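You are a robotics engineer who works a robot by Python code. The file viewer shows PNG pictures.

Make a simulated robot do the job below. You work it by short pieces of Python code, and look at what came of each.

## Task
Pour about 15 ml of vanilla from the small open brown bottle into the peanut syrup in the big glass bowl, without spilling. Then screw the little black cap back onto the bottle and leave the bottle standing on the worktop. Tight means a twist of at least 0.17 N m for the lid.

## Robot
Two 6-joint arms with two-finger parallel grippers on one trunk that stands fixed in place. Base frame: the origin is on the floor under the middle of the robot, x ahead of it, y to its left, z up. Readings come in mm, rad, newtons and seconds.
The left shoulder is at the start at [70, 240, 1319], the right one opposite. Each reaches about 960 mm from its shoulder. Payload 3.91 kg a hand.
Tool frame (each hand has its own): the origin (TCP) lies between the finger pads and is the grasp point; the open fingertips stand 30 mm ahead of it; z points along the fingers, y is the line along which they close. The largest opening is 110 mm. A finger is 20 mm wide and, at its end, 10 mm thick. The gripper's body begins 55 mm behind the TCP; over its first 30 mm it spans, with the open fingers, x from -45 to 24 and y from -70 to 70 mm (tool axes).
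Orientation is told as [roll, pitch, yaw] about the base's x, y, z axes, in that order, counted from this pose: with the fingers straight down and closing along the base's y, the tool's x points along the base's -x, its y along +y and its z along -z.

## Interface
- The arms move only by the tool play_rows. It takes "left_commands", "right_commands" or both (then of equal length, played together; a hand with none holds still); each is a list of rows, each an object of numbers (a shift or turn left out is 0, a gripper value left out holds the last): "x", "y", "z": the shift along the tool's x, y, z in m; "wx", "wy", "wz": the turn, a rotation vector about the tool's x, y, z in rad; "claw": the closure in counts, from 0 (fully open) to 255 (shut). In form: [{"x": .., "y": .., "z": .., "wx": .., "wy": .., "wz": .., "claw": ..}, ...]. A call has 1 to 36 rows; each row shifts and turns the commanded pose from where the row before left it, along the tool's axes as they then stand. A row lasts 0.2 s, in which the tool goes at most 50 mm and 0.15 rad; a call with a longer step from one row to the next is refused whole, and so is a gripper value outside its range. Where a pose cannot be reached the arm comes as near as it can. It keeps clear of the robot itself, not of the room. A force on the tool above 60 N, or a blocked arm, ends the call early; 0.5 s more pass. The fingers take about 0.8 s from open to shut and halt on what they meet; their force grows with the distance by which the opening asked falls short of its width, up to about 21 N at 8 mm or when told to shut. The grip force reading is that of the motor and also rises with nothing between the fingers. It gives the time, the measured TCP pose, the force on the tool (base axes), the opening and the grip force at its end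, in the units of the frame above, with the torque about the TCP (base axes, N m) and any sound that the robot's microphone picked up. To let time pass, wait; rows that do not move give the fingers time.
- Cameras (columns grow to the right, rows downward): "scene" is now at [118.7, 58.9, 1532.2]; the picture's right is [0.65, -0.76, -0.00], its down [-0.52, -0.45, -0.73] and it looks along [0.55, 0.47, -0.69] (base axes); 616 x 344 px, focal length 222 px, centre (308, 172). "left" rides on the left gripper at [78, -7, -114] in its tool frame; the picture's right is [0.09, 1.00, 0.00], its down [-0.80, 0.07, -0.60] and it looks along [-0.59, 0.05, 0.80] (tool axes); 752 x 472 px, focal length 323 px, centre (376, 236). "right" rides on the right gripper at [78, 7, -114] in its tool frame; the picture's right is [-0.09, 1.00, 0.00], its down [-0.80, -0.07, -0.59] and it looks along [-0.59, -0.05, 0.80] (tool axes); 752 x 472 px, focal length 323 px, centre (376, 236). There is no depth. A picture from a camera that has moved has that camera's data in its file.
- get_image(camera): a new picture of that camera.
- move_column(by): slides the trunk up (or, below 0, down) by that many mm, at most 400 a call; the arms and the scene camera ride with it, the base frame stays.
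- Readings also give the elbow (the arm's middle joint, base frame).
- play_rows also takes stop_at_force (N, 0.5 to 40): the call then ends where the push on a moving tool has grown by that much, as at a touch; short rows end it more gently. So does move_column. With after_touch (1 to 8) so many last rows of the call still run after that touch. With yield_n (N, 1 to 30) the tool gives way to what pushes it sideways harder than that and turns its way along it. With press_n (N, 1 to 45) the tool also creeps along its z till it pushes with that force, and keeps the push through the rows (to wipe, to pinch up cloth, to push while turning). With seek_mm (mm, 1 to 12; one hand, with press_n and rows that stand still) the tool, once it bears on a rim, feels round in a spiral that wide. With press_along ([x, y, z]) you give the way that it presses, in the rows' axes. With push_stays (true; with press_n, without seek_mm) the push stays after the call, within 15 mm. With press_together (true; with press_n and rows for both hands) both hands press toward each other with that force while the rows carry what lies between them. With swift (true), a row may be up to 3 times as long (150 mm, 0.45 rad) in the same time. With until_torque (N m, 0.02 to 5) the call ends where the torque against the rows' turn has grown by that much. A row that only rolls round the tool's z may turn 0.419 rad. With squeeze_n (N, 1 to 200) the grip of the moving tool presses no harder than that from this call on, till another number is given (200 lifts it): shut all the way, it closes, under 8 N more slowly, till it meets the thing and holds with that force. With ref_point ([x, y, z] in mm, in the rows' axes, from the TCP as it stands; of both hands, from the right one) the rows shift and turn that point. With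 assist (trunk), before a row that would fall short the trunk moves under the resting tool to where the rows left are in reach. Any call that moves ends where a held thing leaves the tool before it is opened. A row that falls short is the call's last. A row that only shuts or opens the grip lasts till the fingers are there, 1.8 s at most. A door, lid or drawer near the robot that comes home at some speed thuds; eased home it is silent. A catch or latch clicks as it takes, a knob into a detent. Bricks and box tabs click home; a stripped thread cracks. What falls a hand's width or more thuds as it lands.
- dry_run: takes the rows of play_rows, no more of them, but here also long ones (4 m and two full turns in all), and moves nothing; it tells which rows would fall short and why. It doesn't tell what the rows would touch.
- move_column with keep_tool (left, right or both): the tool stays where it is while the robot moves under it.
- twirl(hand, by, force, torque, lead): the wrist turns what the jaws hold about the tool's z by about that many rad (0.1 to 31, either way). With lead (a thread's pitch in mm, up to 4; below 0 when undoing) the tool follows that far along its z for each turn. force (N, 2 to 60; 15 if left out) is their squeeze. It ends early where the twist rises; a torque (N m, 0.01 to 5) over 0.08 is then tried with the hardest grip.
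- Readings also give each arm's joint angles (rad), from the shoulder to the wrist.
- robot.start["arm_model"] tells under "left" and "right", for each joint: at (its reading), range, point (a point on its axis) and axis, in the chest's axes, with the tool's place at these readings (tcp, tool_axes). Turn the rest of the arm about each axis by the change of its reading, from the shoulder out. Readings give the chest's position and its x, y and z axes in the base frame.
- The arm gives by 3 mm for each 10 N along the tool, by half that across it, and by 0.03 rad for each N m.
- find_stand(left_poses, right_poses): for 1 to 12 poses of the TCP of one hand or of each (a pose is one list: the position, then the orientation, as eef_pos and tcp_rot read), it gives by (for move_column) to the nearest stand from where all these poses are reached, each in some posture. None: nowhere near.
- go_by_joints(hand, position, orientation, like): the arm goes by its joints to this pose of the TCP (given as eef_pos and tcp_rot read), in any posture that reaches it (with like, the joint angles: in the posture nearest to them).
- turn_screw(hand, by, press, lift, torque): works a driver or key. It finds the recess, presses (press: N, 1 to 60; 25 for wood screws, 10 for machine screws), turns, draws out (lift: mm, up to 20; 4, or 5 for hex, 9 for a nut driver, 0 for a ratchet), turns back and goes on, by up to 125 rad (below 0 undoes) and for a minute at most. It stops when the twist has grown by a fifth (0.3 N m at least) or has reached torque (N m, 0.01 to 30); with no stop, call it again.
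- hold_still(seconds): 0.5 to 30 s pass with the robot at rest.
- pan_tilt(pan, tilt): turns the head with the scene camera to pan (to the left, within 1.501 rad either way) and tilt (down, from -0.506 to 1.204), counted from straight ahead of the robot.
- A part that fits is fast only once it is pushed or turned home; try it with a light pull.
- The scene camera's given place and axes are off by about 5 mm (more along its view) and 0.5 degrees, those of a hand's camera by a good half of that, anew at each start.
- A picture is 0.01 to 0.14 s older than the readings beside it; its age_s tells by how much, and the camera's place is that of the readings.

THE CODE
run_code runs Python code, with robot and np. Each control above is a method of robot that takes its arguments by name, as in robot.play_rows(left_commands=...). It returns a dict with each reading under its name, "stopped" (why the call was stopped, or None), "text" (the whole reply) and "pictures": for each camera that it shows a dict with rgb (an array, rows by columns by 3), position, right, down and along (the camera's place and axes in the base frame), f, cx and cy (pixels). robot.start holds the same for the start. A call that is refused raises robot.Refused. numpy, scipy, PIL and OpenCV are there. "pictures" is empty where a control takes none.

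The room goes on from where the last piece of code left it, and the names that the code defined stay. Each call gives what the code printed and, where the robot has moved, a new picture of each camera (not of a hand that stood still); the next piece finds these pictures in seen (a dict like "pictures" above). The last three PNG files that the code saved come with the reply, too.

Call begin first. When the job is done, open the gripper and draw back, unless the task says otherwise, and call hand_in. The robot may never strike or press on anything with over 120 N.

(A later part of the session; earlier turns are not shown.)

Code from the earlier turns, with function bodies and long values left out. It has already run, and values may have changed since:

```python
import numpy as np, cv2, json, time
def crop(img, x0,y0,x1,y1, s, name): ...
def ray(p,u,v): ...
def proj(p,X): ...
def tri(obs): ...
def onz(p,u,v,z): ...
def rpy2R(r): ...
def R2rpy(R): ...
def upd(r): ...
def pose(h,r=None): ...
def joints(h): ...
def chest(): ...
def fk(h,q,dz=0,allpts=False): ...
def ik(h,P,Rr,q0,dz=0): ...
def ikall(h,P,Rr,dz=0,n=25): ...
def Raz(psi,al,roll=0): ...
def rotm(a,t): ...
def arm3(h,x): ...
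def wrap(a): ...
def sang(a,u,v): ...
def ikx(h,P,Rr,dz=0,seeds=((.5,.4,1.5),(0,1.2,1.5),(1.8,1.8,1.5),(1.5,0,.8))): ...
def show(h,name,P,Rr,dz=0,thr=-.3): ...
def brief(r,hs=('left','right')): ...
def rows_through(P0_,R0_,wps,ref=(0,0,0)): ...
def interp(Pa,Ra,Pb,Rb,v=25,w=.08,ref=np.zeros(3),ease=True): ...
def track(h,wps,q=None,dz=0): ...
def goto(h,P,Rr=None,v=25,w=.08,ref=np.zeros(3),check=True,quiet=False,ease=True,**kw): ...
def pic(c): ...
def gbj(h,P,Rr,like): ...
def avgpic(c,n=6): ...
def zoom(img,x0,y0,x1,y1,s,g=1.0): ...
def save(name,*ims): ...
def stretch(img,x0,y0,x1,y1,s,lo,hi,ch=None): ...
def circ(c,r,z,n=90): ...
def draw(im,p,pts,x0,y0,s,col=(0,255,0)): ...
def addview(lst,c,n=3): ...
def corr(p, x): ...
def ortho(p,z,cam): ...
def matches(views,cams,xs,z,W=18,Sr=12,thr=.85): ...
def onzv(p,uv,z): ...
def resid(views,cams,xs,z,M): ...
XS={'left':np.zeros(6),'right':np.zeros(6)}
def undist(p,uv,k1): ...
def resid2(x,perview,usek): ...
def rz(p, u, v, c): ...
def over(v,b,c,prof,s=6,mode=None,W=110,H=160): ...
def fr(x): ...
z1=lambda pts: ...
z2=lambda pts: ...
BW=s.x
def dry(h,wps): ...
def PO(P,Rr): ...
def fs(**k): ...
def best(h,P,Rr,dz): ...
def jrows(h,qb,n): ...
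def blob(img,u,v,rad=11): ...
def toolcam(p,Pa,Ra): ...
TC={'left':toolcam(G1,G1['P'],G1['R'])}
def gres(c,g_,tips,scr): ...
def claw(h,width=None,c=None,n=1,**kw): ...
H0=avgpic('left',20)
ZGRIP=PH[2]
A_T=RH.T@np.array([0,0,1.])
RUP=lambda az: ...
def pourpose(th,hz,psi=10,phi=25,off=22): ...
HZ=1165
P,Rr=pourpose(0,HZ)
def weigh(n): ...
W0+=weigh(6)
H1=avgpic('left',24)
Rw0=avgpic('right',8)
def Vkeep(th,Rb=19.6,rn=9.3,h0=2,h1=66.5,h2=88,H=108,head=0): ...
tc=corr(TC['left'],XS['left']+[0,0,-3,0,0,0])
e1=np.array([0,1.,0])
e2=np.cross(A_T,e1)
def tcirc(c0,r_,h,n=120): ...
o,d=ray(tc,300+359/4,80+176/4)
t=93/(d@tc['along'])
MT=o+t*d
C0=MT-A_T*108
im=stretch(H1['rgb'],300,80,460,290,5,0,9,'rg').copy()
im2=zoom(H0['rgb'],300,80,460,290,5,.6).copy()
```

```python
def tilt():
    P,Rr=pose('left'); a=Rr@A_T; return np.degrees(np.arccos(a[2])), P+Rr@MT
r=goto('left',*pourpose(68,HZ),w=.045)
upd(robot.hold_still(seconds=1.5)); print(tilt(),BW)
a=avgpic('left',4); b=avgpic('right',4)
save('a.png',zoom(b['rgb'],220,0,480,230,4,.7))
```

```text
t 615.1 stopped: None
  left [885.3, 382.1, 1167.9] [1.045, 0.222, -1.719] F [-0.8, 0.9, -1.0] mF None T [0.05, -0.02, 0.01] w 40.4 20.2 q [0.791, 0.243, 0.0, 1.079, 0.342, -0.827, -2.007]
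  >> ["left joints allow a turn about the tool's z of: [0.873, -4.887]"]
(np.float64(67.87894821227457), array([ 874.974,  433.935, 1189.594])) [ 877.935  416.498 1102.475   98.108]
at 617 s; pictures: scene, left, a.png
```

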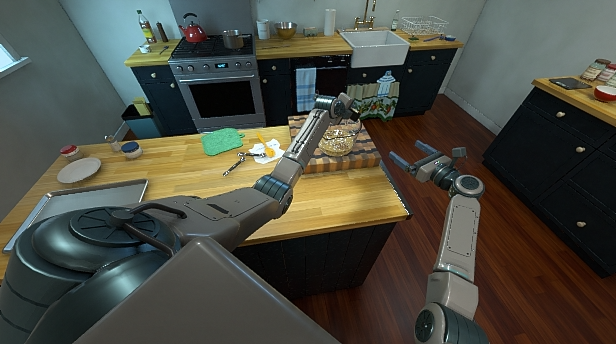

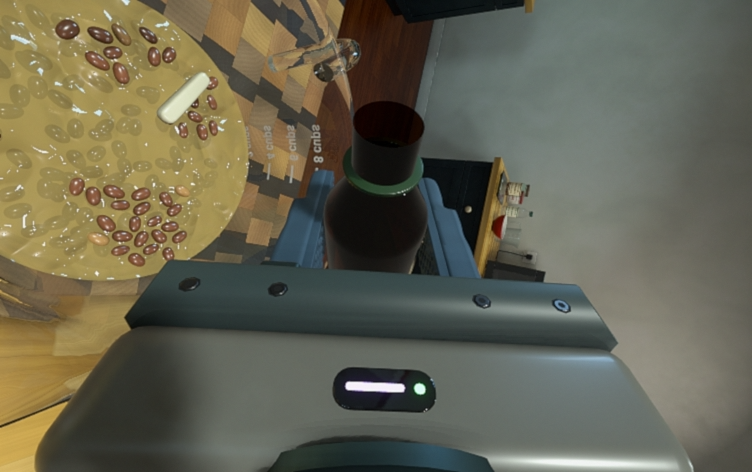

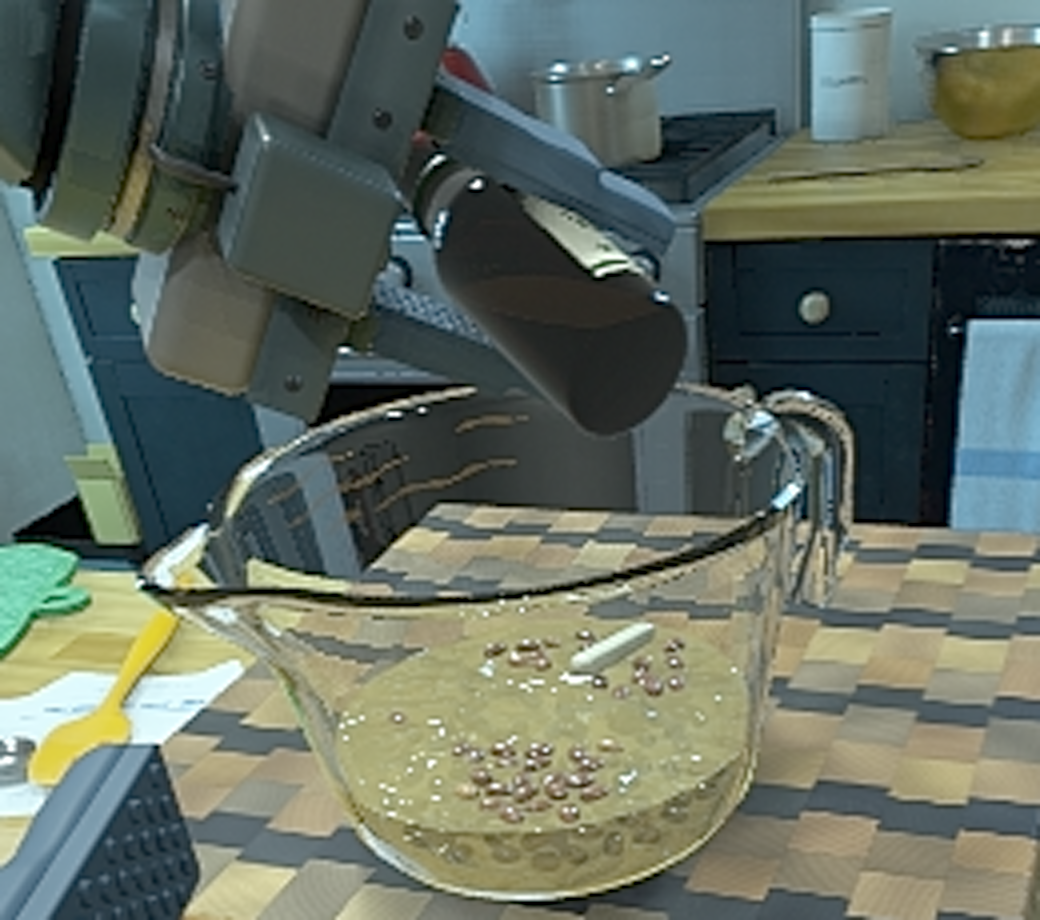

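```python
u_p=np.array([np.cos(np.radians(10)),np.sin(np.radians(10)),0]); U_T=pourpose(0,HZ)[1].T@u_p
def dtilt(deg,n=3,rest=2):
    w=-U_T*np.radians(deg)/n
    return upd(robot.play_rows(left_commands=[dict(wx=float(w[0]),wy=float(w[1]),wz=float(w[2])) for i in range(n)]+[{} for i in range(rest)]))
LOG=[]
def step(deg,n=3,rest=2):
    r=dtilt(deg,n,rest); p=r['pictures']['left']; th,m=tilt(); LOG.append((r['clock'],th,p)); print(r['clock'],round(th,2),m.round(),r['stopped']); return p
def sheet(ps,name='a.png',cols=2,box=(60,0,460,230),s=2,g=.6):
    ims=[zoom(p['rgb'],*box,s,g) for p in ps]
    while len(ims)%cols: ims.append(np.zeros_like(ims[0]))
    save(name,np.vstack([np.hstack(ims[i:i+cols]) for i in range(0,len(ims),cols)]))
ps=[step(7,7),step(3),step(1.5),step(1.5)]
sheet(ps)
```

```text
Traceback (most recent call last):
  File "code51", line 13, in <module>
    ps=[step(7,7),step(3),step(1.5),step(1.5)]
        ~~~~^^^^^
  File "code51", line 8, in step
    r=dtilt(deg,n,rest); p=r['pictures']['left']; th,m=tilt(); LOG.append((r['clock'],th,p)); print(r['clock'],round(th,2),m.round(),r['stopped']); return p
                           ~~~~~~~~~~~~~^^^^^^^^
KeyError: 'left'
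at 618 s; pictures: scene, left
```

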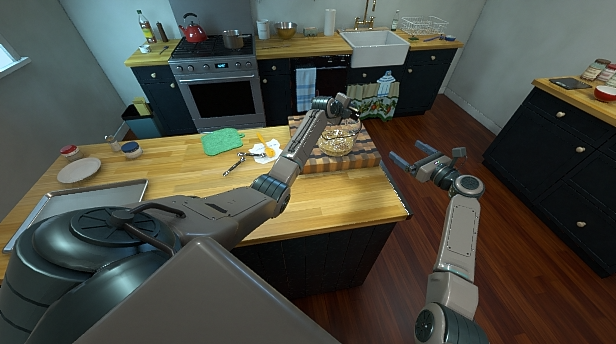

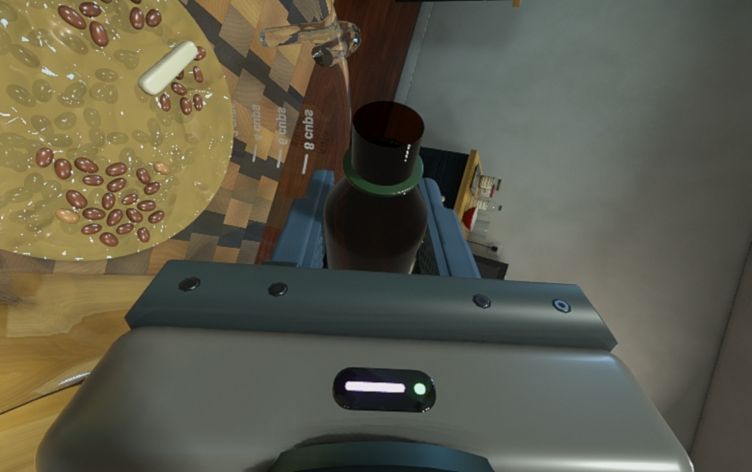

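```python
def step(deg,n=3,rest=2):
    r=dtilt(deg,n,rest); p=pic('left'); th,m=tilt(); LOG.append((r['clock'],th,p)); print(r['clock'],round(th,2),m.round(),r['stopped']); return p
print(tilt())
ps=[step(2.5),step(1.5),step(1),step(1)]
sheet(ps)
```

```text
(np.float64(75.0630340964649), array([ 875.014,  436.199, 1182.929]))
619.9 77.58 [ 874.  437. 1180.] None
621.1 79.05 [ 873.  437. 1178.] None
622.3 79.95 [ 873.  437. 1177.] None
623.5 81.09 [ 873.  438. 1175.] None
at 624 s; pictures: scene, left, a.png
```

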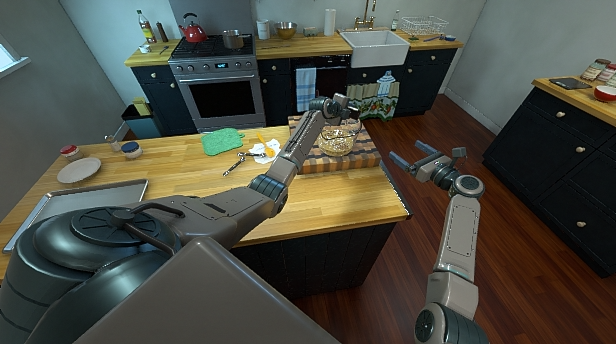

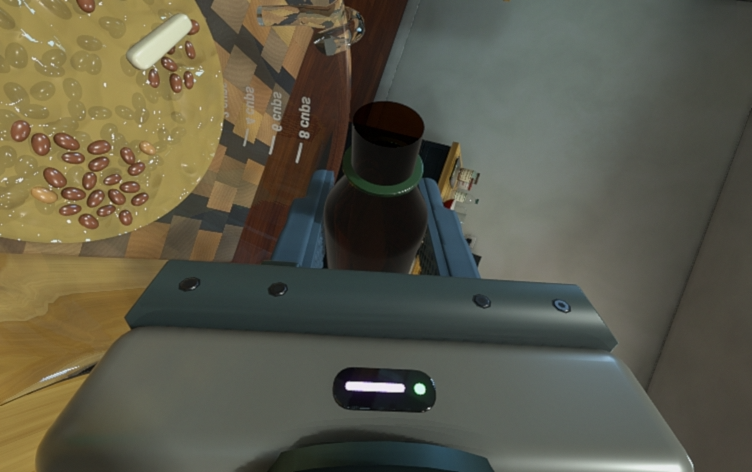

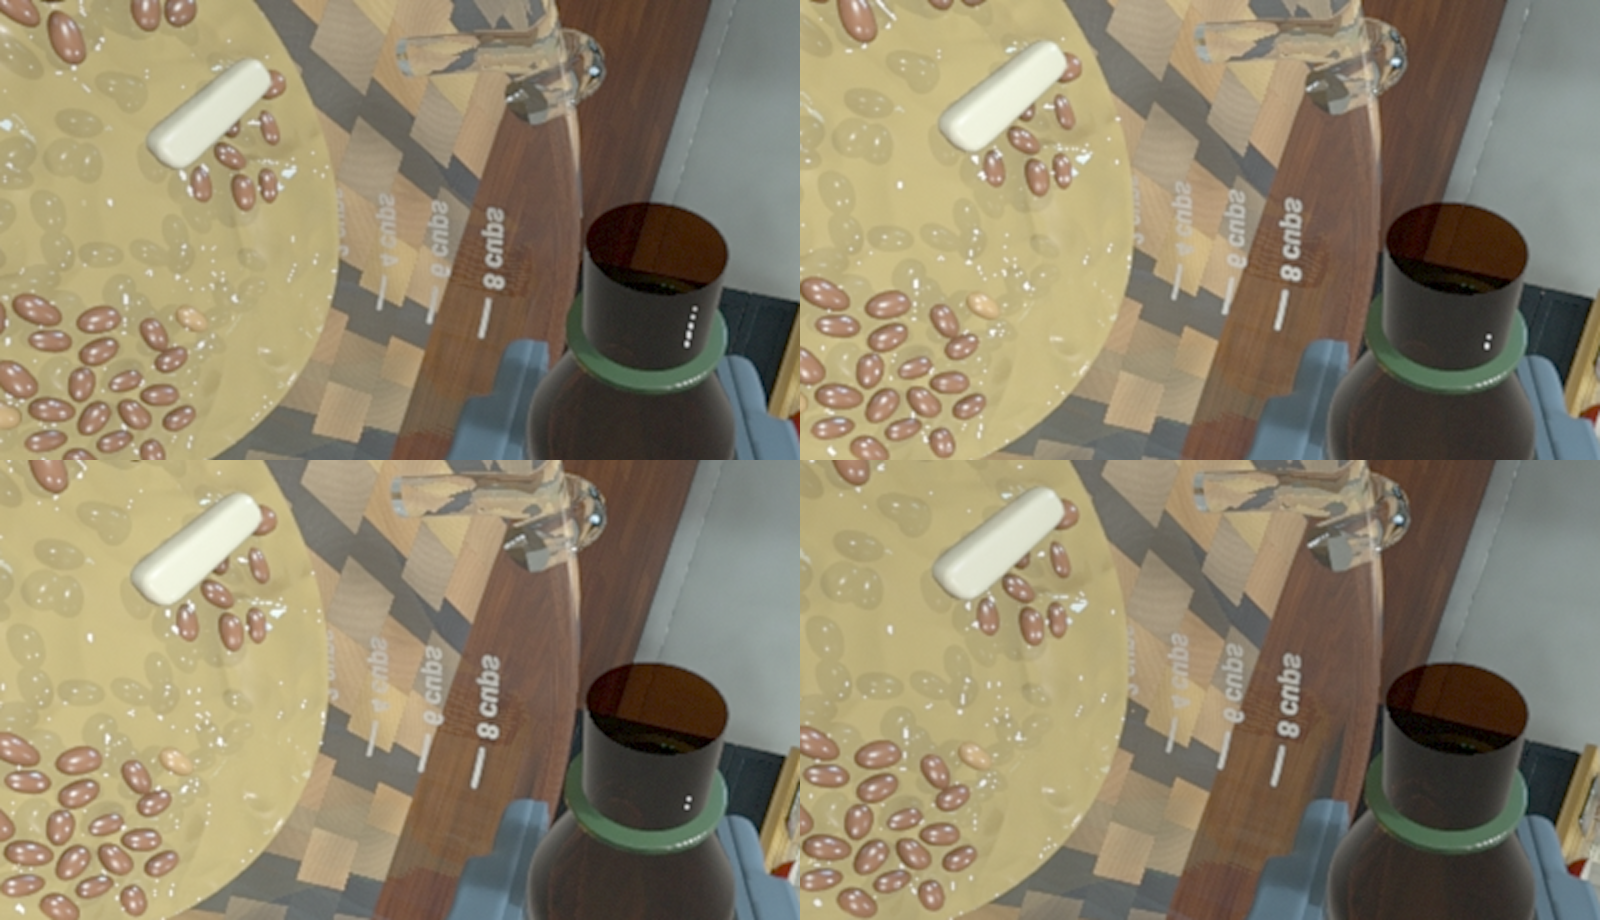

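```python
def wait(n=4):
    r=upd(robot.play_rows(left_commands=[{} for i in range(n)])); p=pic('left'); LOG.append((r['clock'],tilt()[0],p)); return p
ps=[step(1,2,1),wait(),step(1,2,1),wait()]
sheet(ps,box=(0,0,440,230),s=1.8)
```

```text
624.7 82.11 [ 872.  437. 1175.] None
626.7 83.09 [ 872.  438. 1172.] None
at 628 s; pictures: scene, a.png
```

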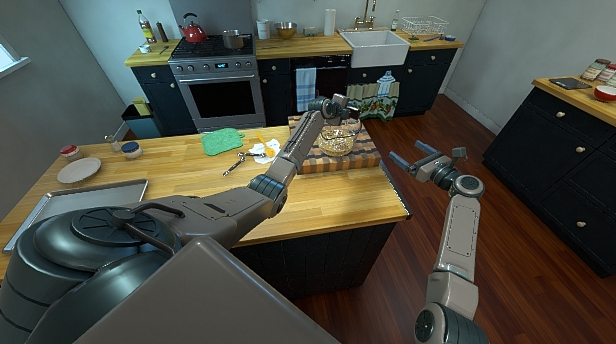

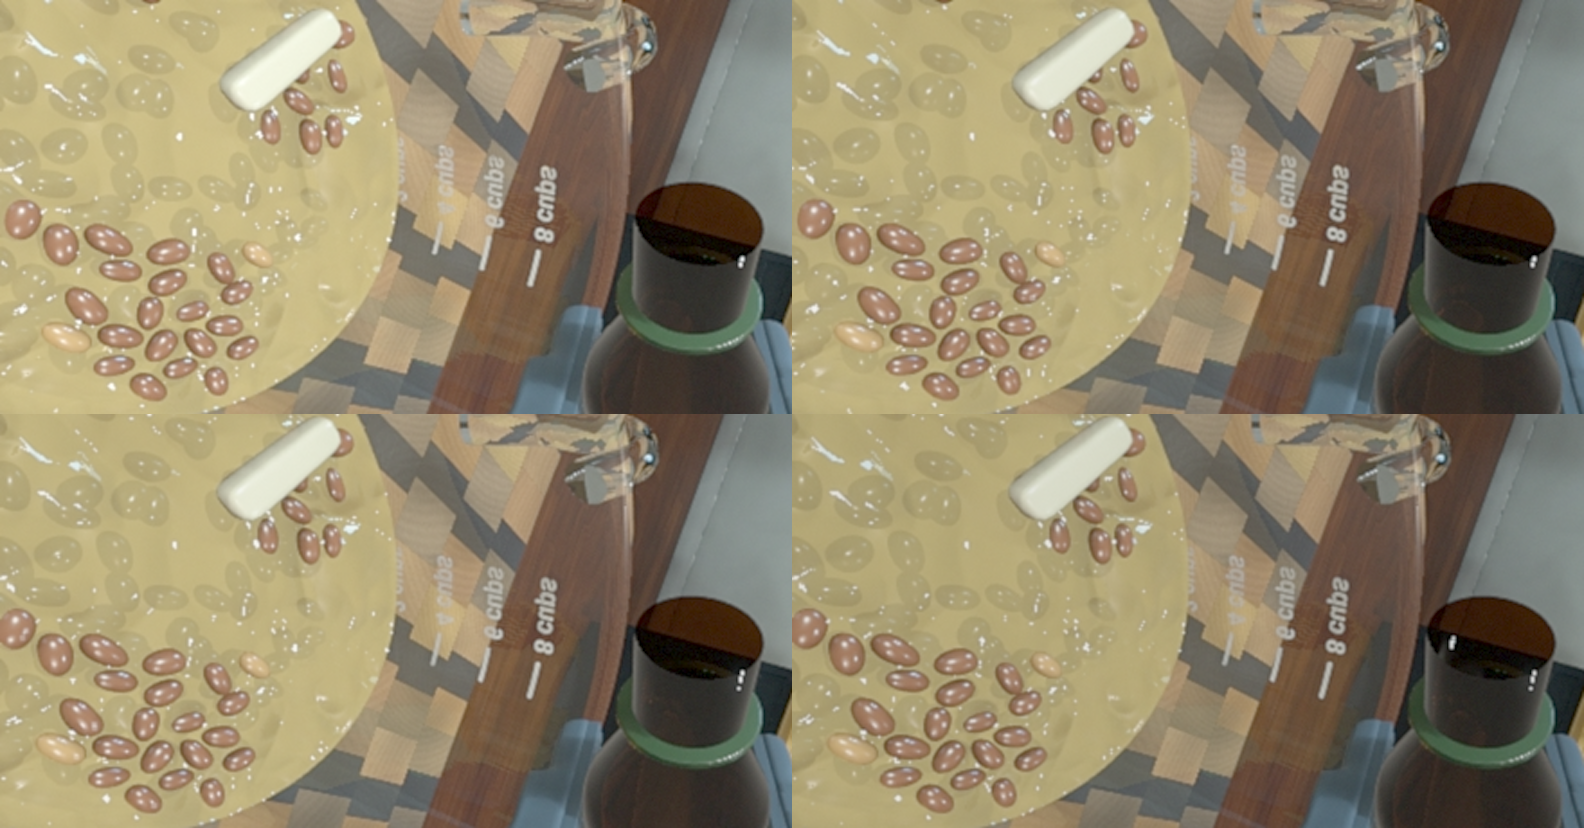

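```python
ps=[step(1,2,1),wait(),step(1,2,1),wait()]
sheet(ps,box=(0,0,440,230),s=1.8)
```

```text
628.6 83.96 [ 873.  438. 1170.] None
630.4 85.21 [ 872.  438. 1170.] None
at 632 s; pictures: scene, a.png
```

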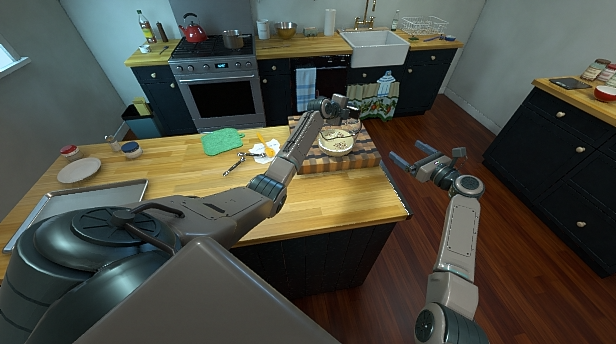

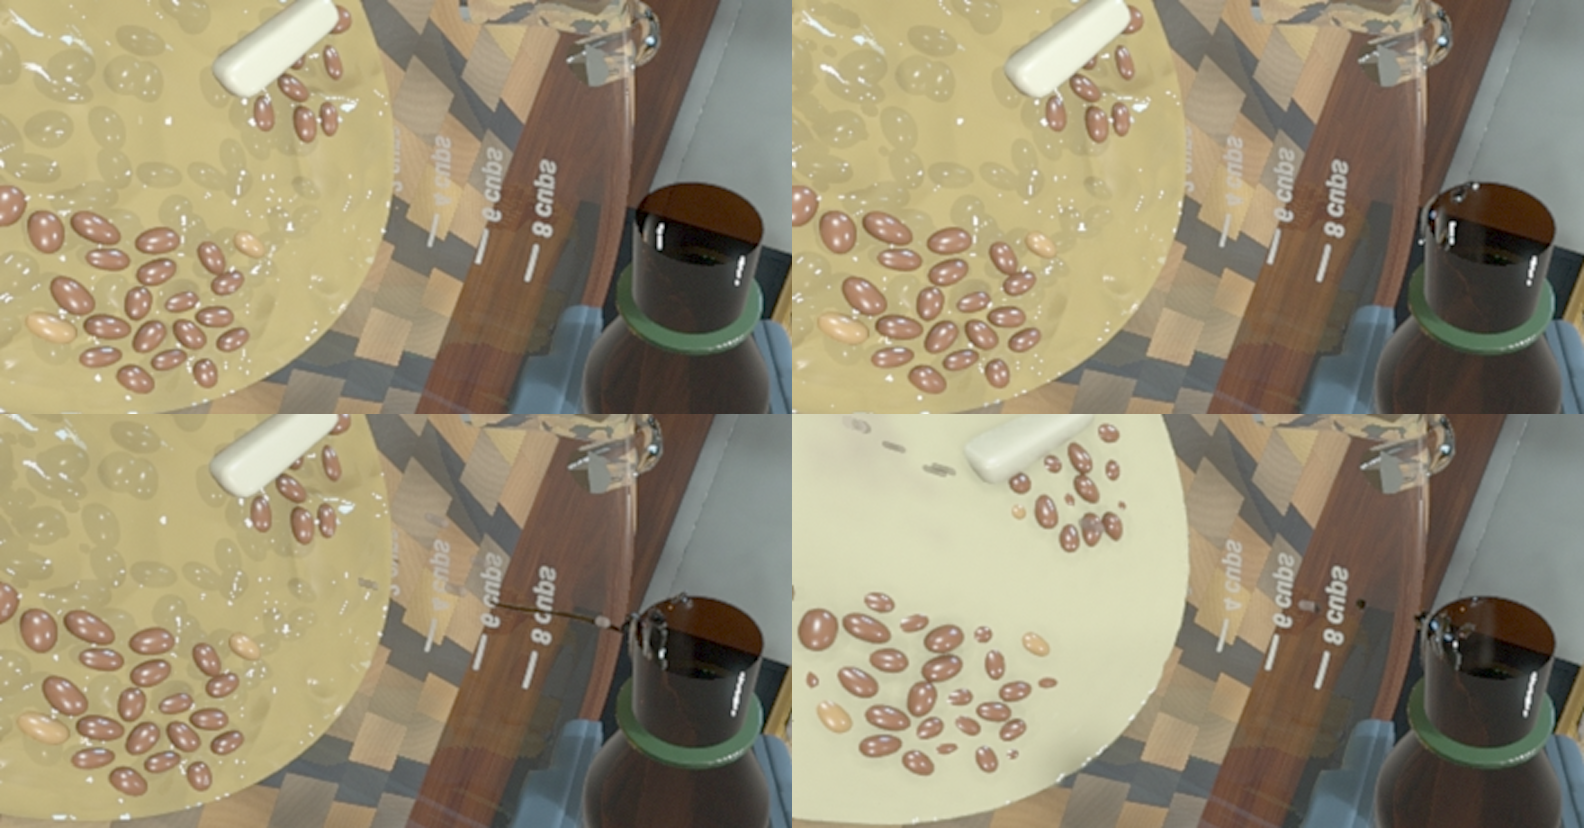

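```python
ps=[step(1,2,1),step(0.9,2,1),wait(5)]; Rp=pic('right'); ps+=[wait(10),wait(15),wait(15)]
sheet(ps,box=(0,0,440,230),s=1.7)
save('b.png',zoom(Rp['rgb'],220,0,480,230,4,.7)); print([(l[0],round(l[1],2)) for l in LOG[-6:]])
```

```text
635.9 86.0 [ 873.  437. 1170.] None
636.7 86.88 [ 874.  438. 1170.] None
[(635.9, np.float64(86.0)), (636.7, np.float64(86.88)), (637.9, np.float64(86.88)), (640.2, np.float64(86.88)), (643.3, np.float64(86.88)), (646.4, np.float64(86.88))]
at 646 s; pictures: scene, a.png, b.png
```

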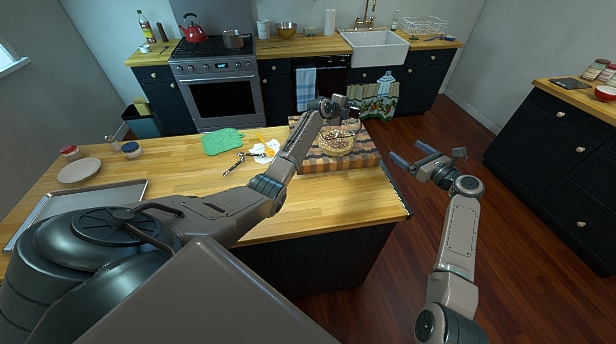

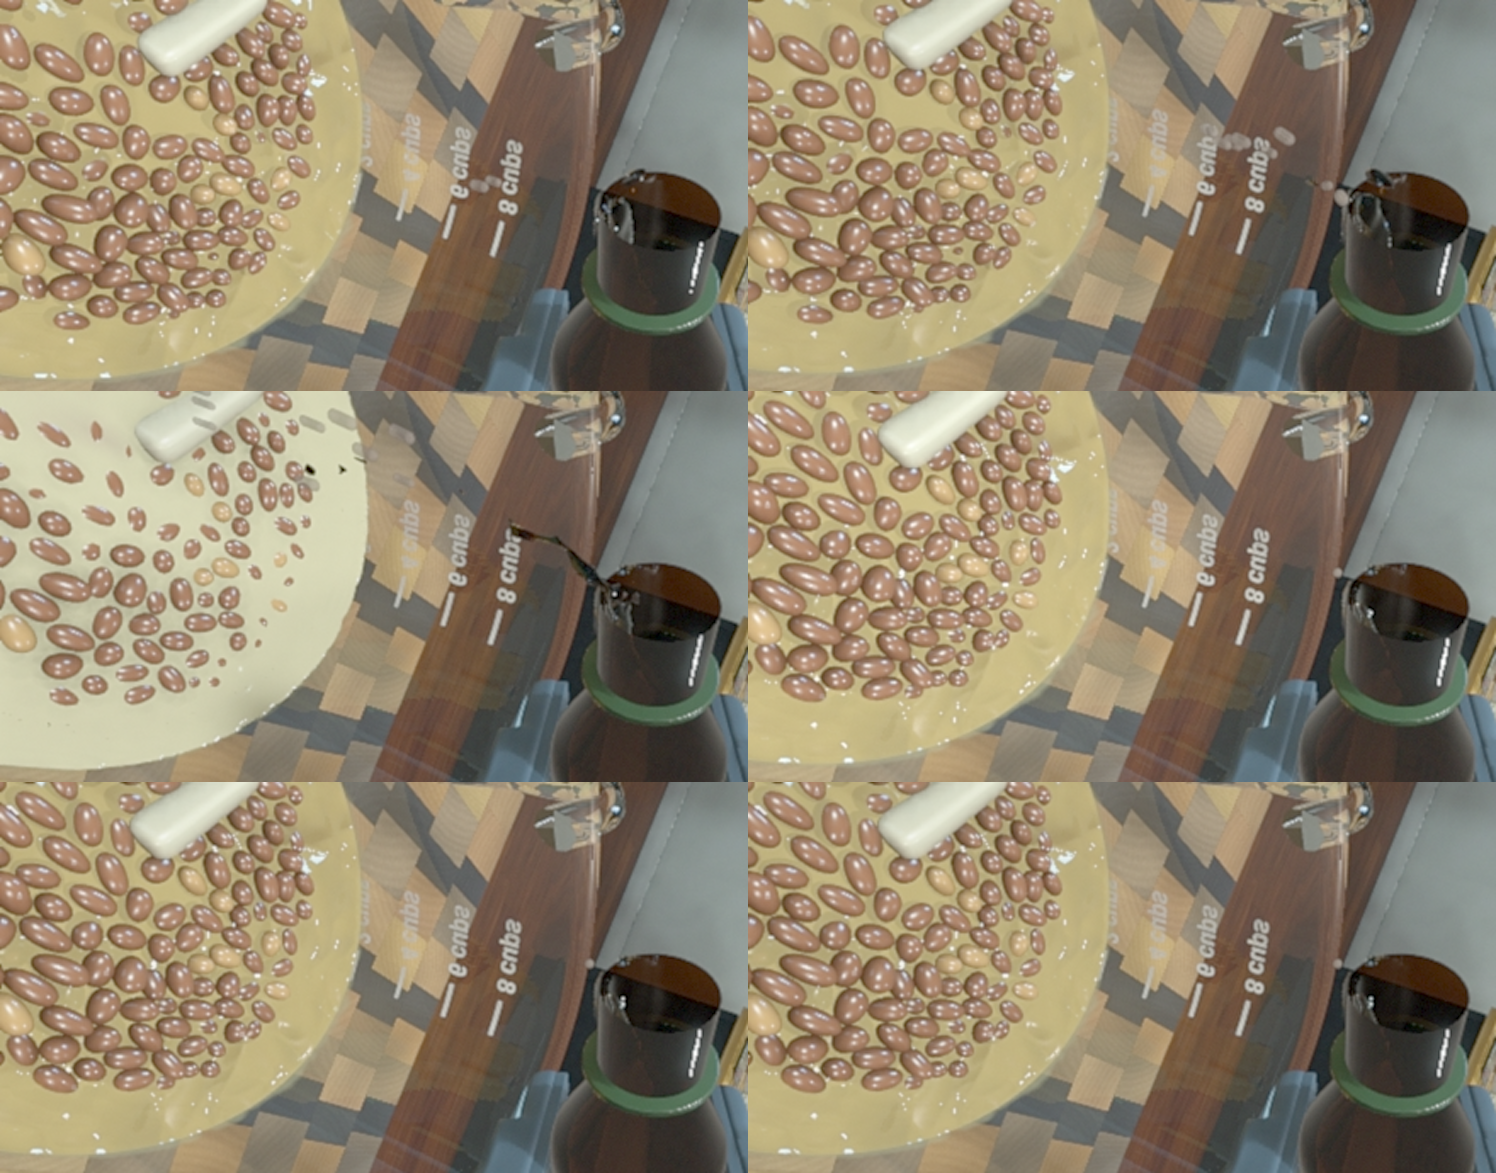

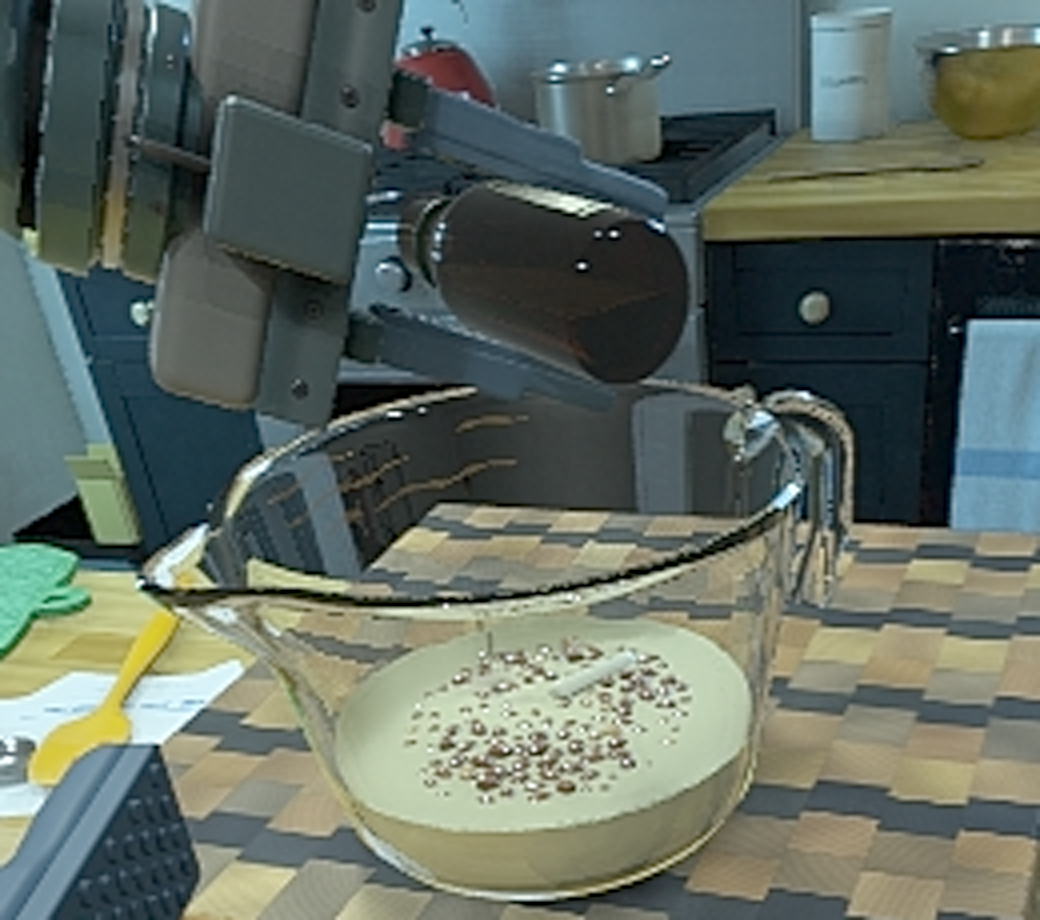

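```python
TH1=tilt()[0]
r=goto('left',*pourpose(0,HZ),w=.05)
upd(robot.hold_still(seconds=4))
H2=avgpic('left',24); H2['P'],H2['R']=pose('left'); print(tilt())
def lvl(p):
    a=p['rgb']; d=cv2.GaussianBlur(a[...,0]-a[...,1],(0,0),.6)[205:262,360:376].mean(1)
    gr=np.gradient(d); i=int(np.argmin(gr[4:-4]))+4
    w=np.clip(-gr[i-2:i+3],0,None); row=205+(w*np.arange(i-2,i+3)).sum()/w.sum()+.5
    hs=np.linspace(5,50,451); top=[proj(tc,tcirc(C0,19.6,h))[:,1].min() for h in hs]
    return row,float(np.interp(-row,-np.array(top),hs))
print(lvl(H0),lvl(H1),lvl(H2))
save('a.png',stretch(H1['rgb'],300,160,460,290,5,0,9,'rg'),stretch(H2['rgb'],300,160,460,290,5,0,9,'rg'))
W1=weigh(6); print(np.array(W1)[:,2],np.mean(W1,0),np.mean(W1,0)[2]-np.mean(W0,0)[2])
```

```text
t 653.7 stopped: None
  left [882.6, 378.6, 1165.0] [0.015, 1.219, -2.525] F [0.1, 0.2, -1.1] mF None T [0.01, 0.01, 0.0] w 40.4 20.3 q [0.798, 0.061, 0.0, 1.018, -0.726, -0.813, -2.334]
  >> ["left joints allow a turn about the tool's z of: [0.698, -5.236]"]
(np.float64(0.1670052739217916), array([ 881.758,  378.168, 1222.271]))
(np.float64(218.86759511896787), 34.71797404430999) (np.float64(218.69056204882344), 34.871172813938486) (np.float64(224.4731071117121), 29.741031614643806)
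[-1.18 -1.16 -1.12 -1.14 -1.13 -1.22] [-0.002 -0.01  -1.158] 0.07000000000000006
at 838 s; pictures: scene, left, a.png
```

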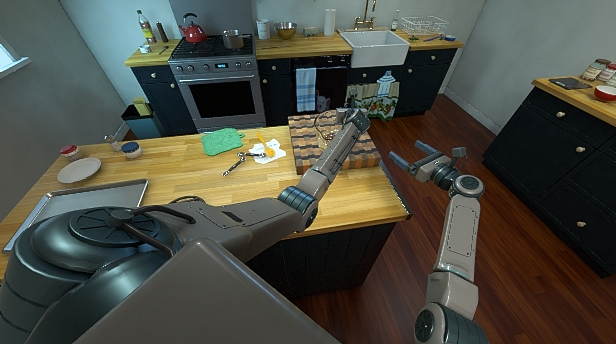

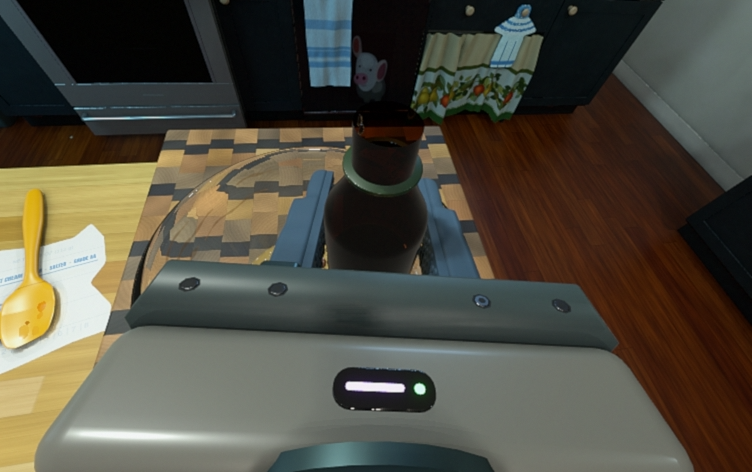

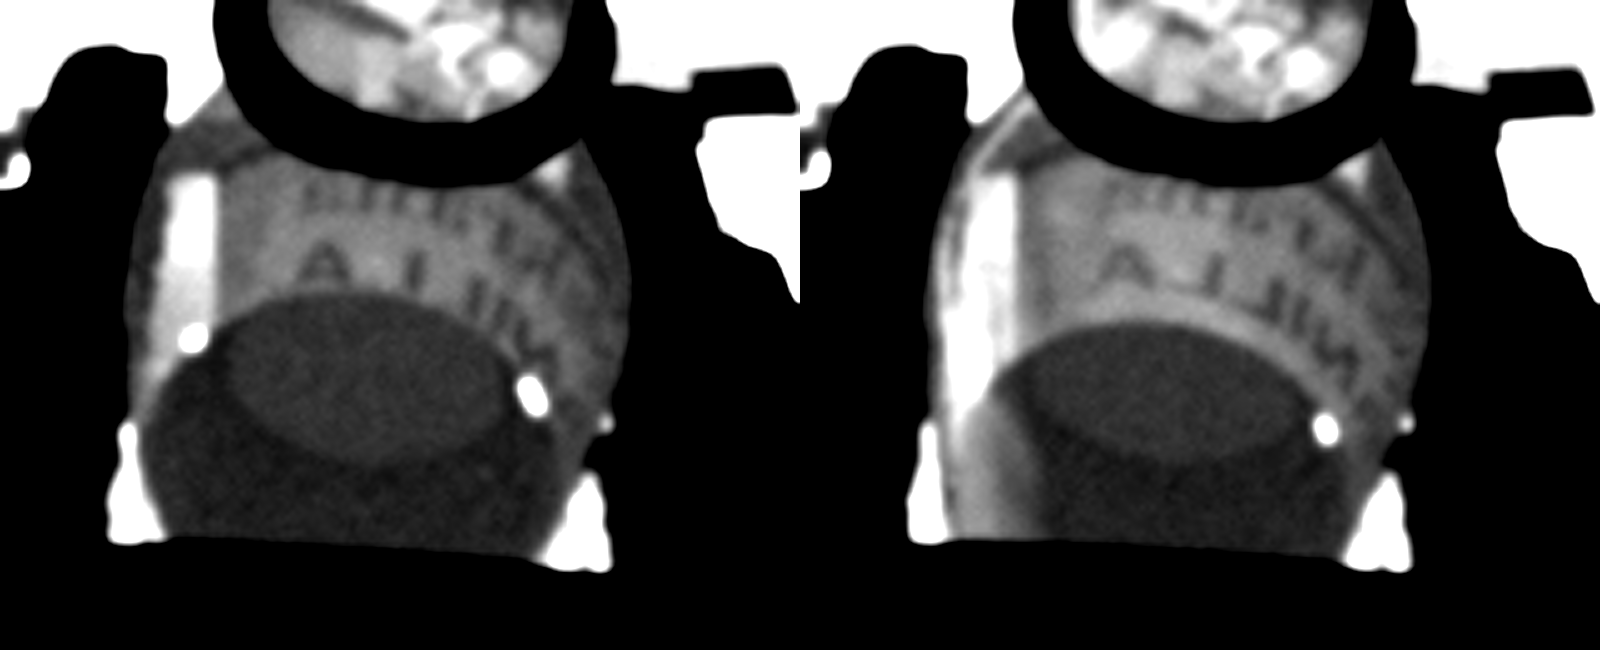

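```python
H2b=avgpic('left',16); print(lvl(H2b))
r=goto('left',*pourpose(78,HZ-3),w=.045)
upd(robot.hold_still(seconds=1.5)); print(tilt())
ps=[step(84-tilt()[0],8,2)]
ps+=[step(86.6-tilt()[0],5,2)]
ps+=[step(88-tilt()[0],3,2)]
ps+=[step(89.2-tilt()[0],3,2)]
ps+=[wait(5),wait(10)]
upd(robot.hold_still(seconds=5)); TH2=tilt()[0]; print(tilt())
sheet(ps,box=(0,0,440,230),s=1.7)
```

```text
(np.float64(224.28650284456035), 29.910748096456494)
t 844.9 stopped: None
  left [884.6, 383.8, 1162.0] [1.102, 0.06, -1.712] F [0.4, -0.4, -1.0] mF None T [-0.02, 0.0, 0.0] w 40.7 19.3 q [0.782, 0.267, 0.0, 1.051, 0.513, -0.778, -1.981]
  >> ["left joints allow a turn about the tool's z of: [0.873, -4.887]"]
(np.float64(77.724260109999), array([ 873.948,  438.677, 1174.653]))
848.7 84.03 [ 874.  440. 1169.] None
850.5 86.57 [ 873.  440. 1165.] None
851.7 87.92 [ 875.  440. 1164.] None
852.9 89.03 [ 875.  439. 1164.] None
(np.float64(89.02865252893477), array([ 874.963,  439.207, 1163.895]))
at 861 s; pictures: scene, left, a.png
```

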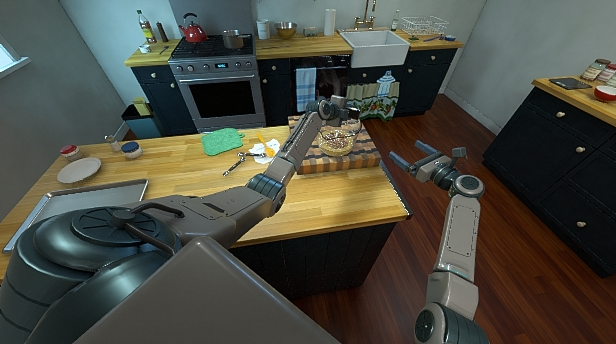

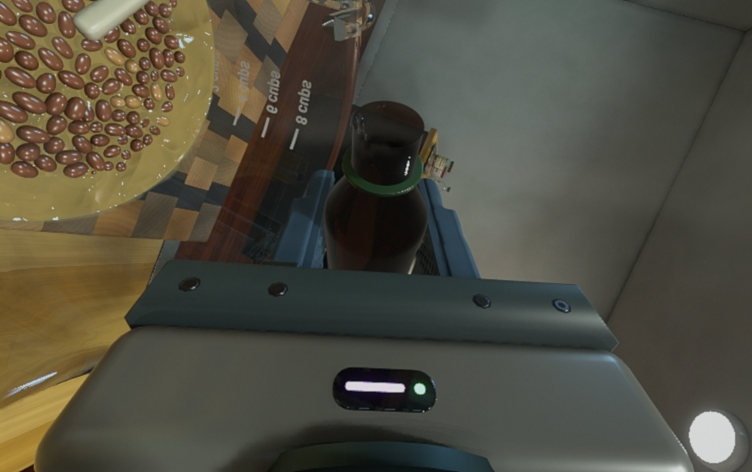

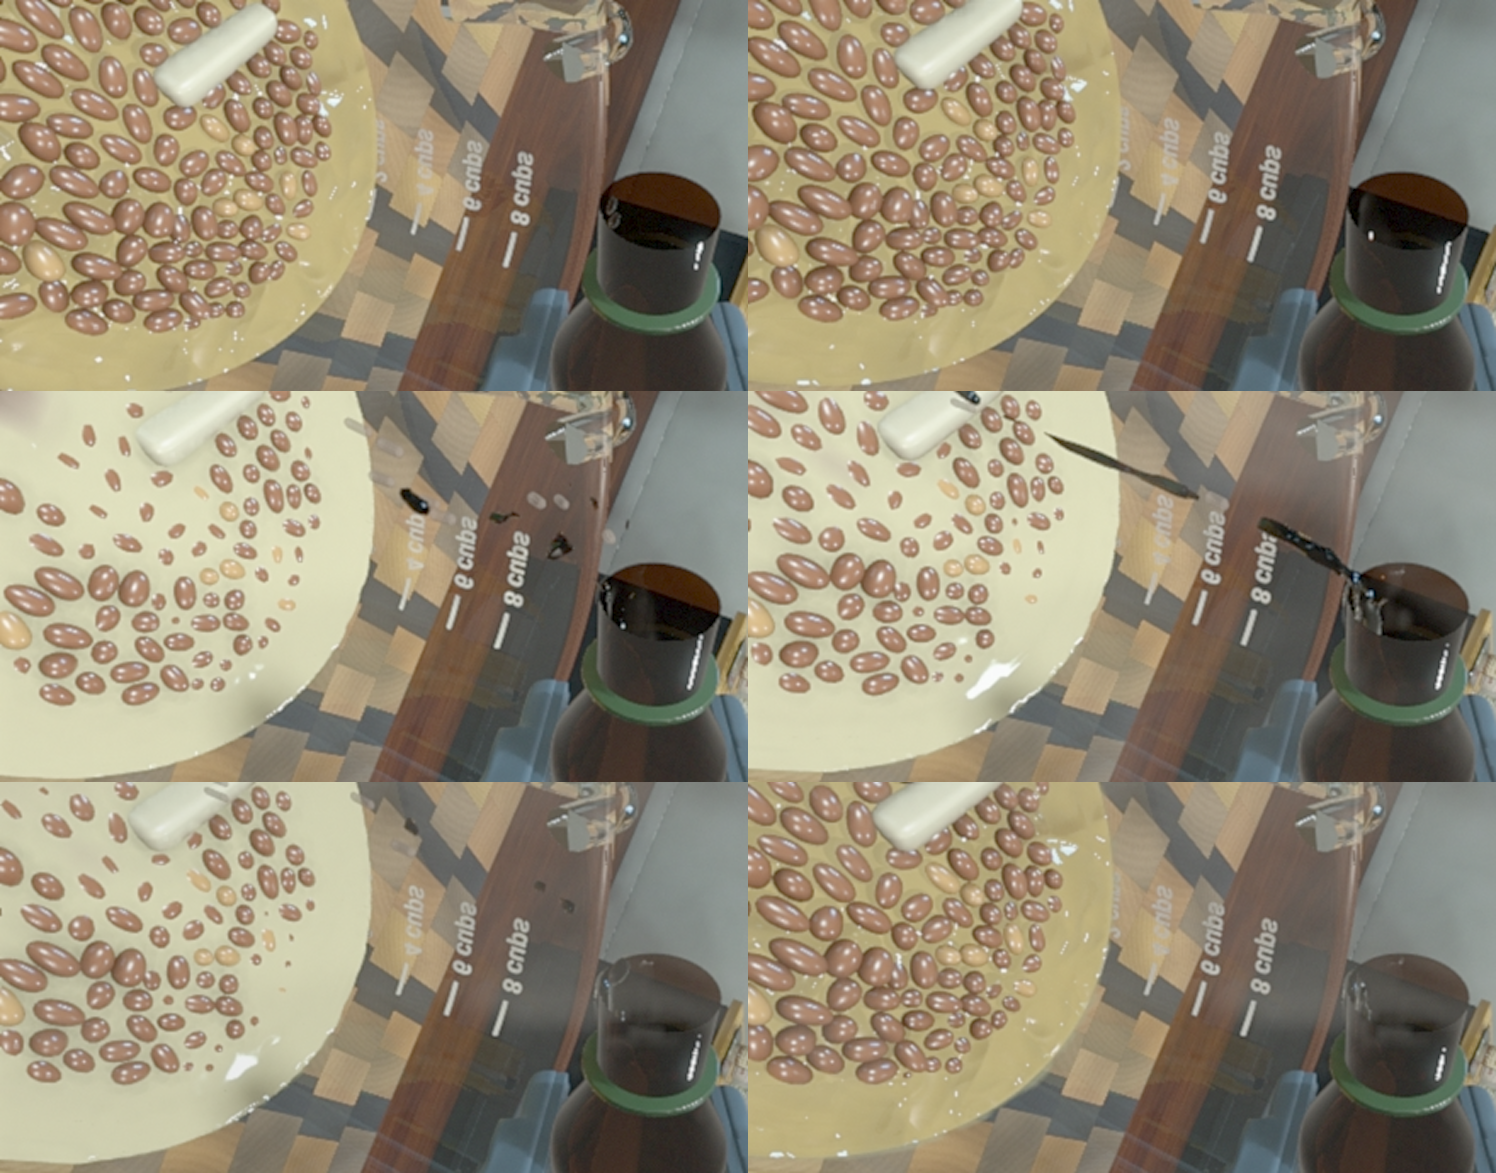

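```python
r=goto('left',*pourpose(0,HZ),w=.05)
upd(robot.hold_still(seconds=4))
W2=weigh(6); print(np.array(W2)[:,2],np.mean(W2,0),np.mean(W2,0)[2]-np.mean(W0,0)[2])
H3=avgpic('left',24); H3['P'],H3['R']=pose('left'); print(tilt())
print(lvl(H1),lvl(H3),'ml',(lvl(H1)[1]-lvl(H3)[1])*np.pi*19.6**2/1000)
save('a.png',stretch(H1['rgb'],300,160,460,290,5,0,9,'rg'),stretch(H3['rgb'],300,160,460,290,5,0,9,'rg'))
```

```text
t 868.7 stopped: None
  left [881.9, 379.9, 1164.3] [0.017, 1.218, -2.523] F [-0.2, 0.4, -1.9] mF None T [0.0, 0.02, -0.01] w 40.7 19.7 q [0.792, 0.063, 0.0, 1.023, -0.721, -0.813, -2.335]
  >> ["left joints allow a turn about the tool's z of: [0.698, -5.236]"]
[-1.04 -1.02 -1.1  -1.07 -1.04 -1.14] [ 0.01  -0.027 -1.068] 0.15999999999999992
(np.float64(0.30214376491433126), array([ 881.074,  379.7  , 1221.273]))
(np.float64(218.69056204882344), 34.871172813938486) (np.float64(230.89918240817025), 23.717998185479566) ml 13.460479084193036
at 1053 s; pictures: scene, left, a.png
```

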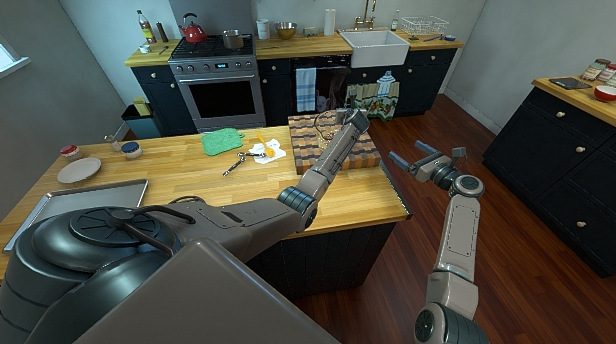

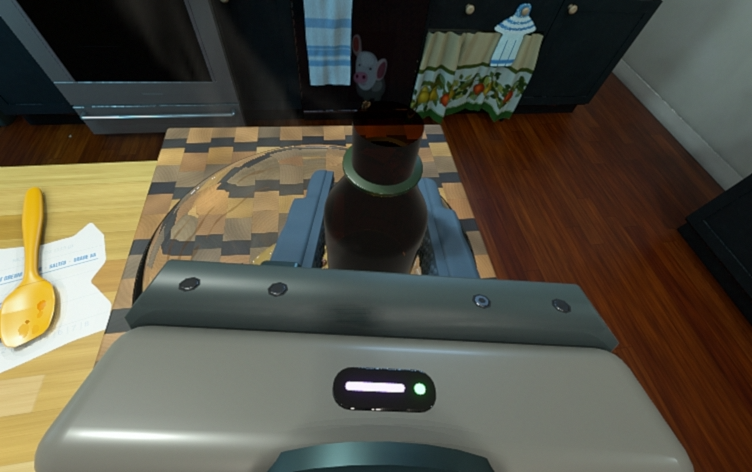

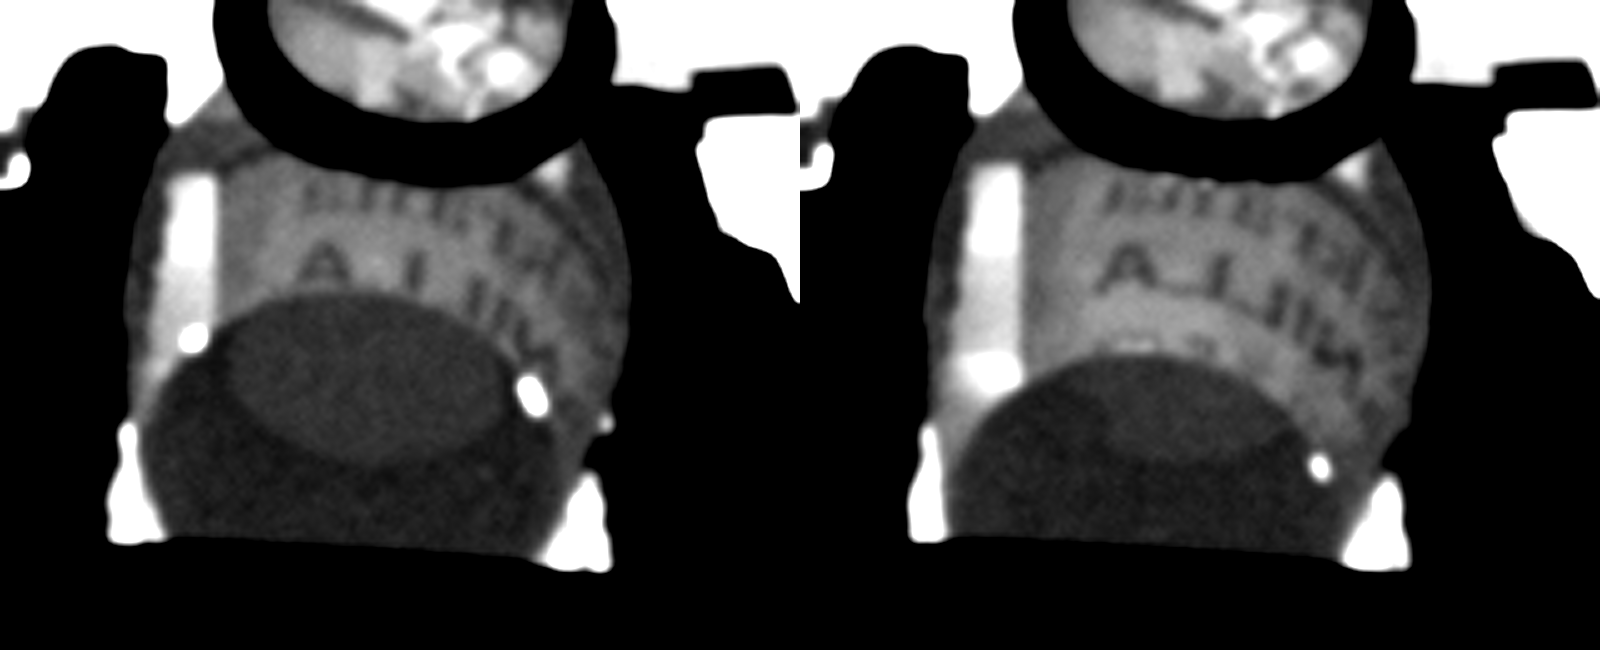

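```python
W2+=weigh(10); print(np.array(W2)[:,2],np.mean(W2,0),(np.mean(W2,0)[2]-np.mean(W0,0)[2])/9.81*1000,'g +-',0.03*np.sqrt(1/len(W2)+1/len(W0))/9.81*1000)
```

```text
[-1.04 -1.02 -1.1  -1.07 -1.04 -1.14 -1.16 -1.04 -1.06 -1.07 -1.09 -1.04 -1.07 -1.03 -1.08 -1.13] [ 0.005 -0.012 -1.074] 15.757730207271486 g +- 1.1678327459112738
at 1353 s; pictures: scene
```

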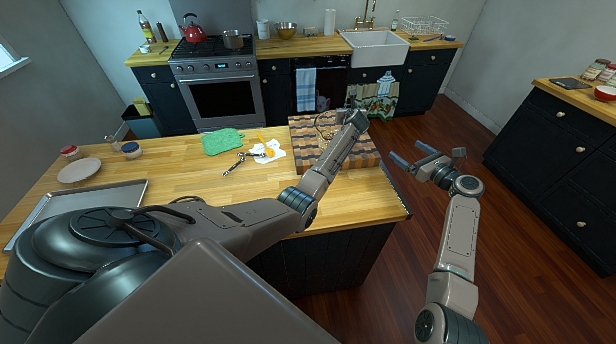

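```python
r=goto('right',[690,-80,1060],Raz(65,15))
SP=np.array([730,122,ZGRIP])
Pa,Ra=pose('left')
path=[(Pa+[0,0,25],Ra),([760,250,1185],RUP(18)),([730,150,1100],RUP(8)),(SP+[0,0,30],RUP(3)),(SP-[0,0,8],RUP(3))]
print(dry('left',path))
wps=[];pa,ra=Pa,Ra
for p,r_ in path: wps+=interp(pa,ra,p,r_,40,.1); pa,ra=p,r_
qs,mm,j=track('left',wps); print(mm,j,qs[-1]); print(np.array([q[0] for q in qs])[::3].round(2))
```

```text
t 1355.7 stopped: None
  right [688.6, -77.7, 1059.6] [0.0, 1.314, -2.01] F [0.3, -0.6, 0.1] mF None T [-0.03, 0.01, 0.01] w 109.8 0.1 q [0.401, 0.009, 0.0, 1.342, 1.23, -1.203, 1.862]
  >> ["right joints allow a turn about the tool's z of: [1.047, -4.712]"]
left hand would fall short: row 3, 4, 5 (row 3: the arm would meet the robot's body; short by 53.0 mm and 0.07 rad; the last pose is in reach with the trunk moved by -550.0 mm; with assist the robot looks for a place from which the rows are in reach)
0.04874766134552644 0.13640959330336422 (array([ 0.265, -0.232,  0.   ,  1.252, -0.579, -0.324, -2.759]), 0.16916609451503822, array([ 194.265,  144.09 , 1057.799]))
[[ 0.82  0.07  0.    1.03 -0.69 -0.84 -2.37]
 [ 0.68  0.02  0.    1.29 -0.59 -0.89 -2.54]
 [ 0.51 -0.07  0.    1.58 -0.49 -0.93 -2.75]
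 [ 0.45 -0.12  0.    1.65 -0.46 -0.92 -2.83]
 [ 0.36 -0.21  0.    1.63 -0.46 -0.79 -2.9 ]
 [ 0.3  -0.27  0.    1.6  -0.46 -0.69 -2.95]
 [ 0.27 -0.26  0.    1.49 -0.45 -0.55 -2.93]
 [ 0.26 -0.25  0.    1.36 -0.47 -0.42 -2.9 ]]
at 1356 s; pictures: scene, right
```

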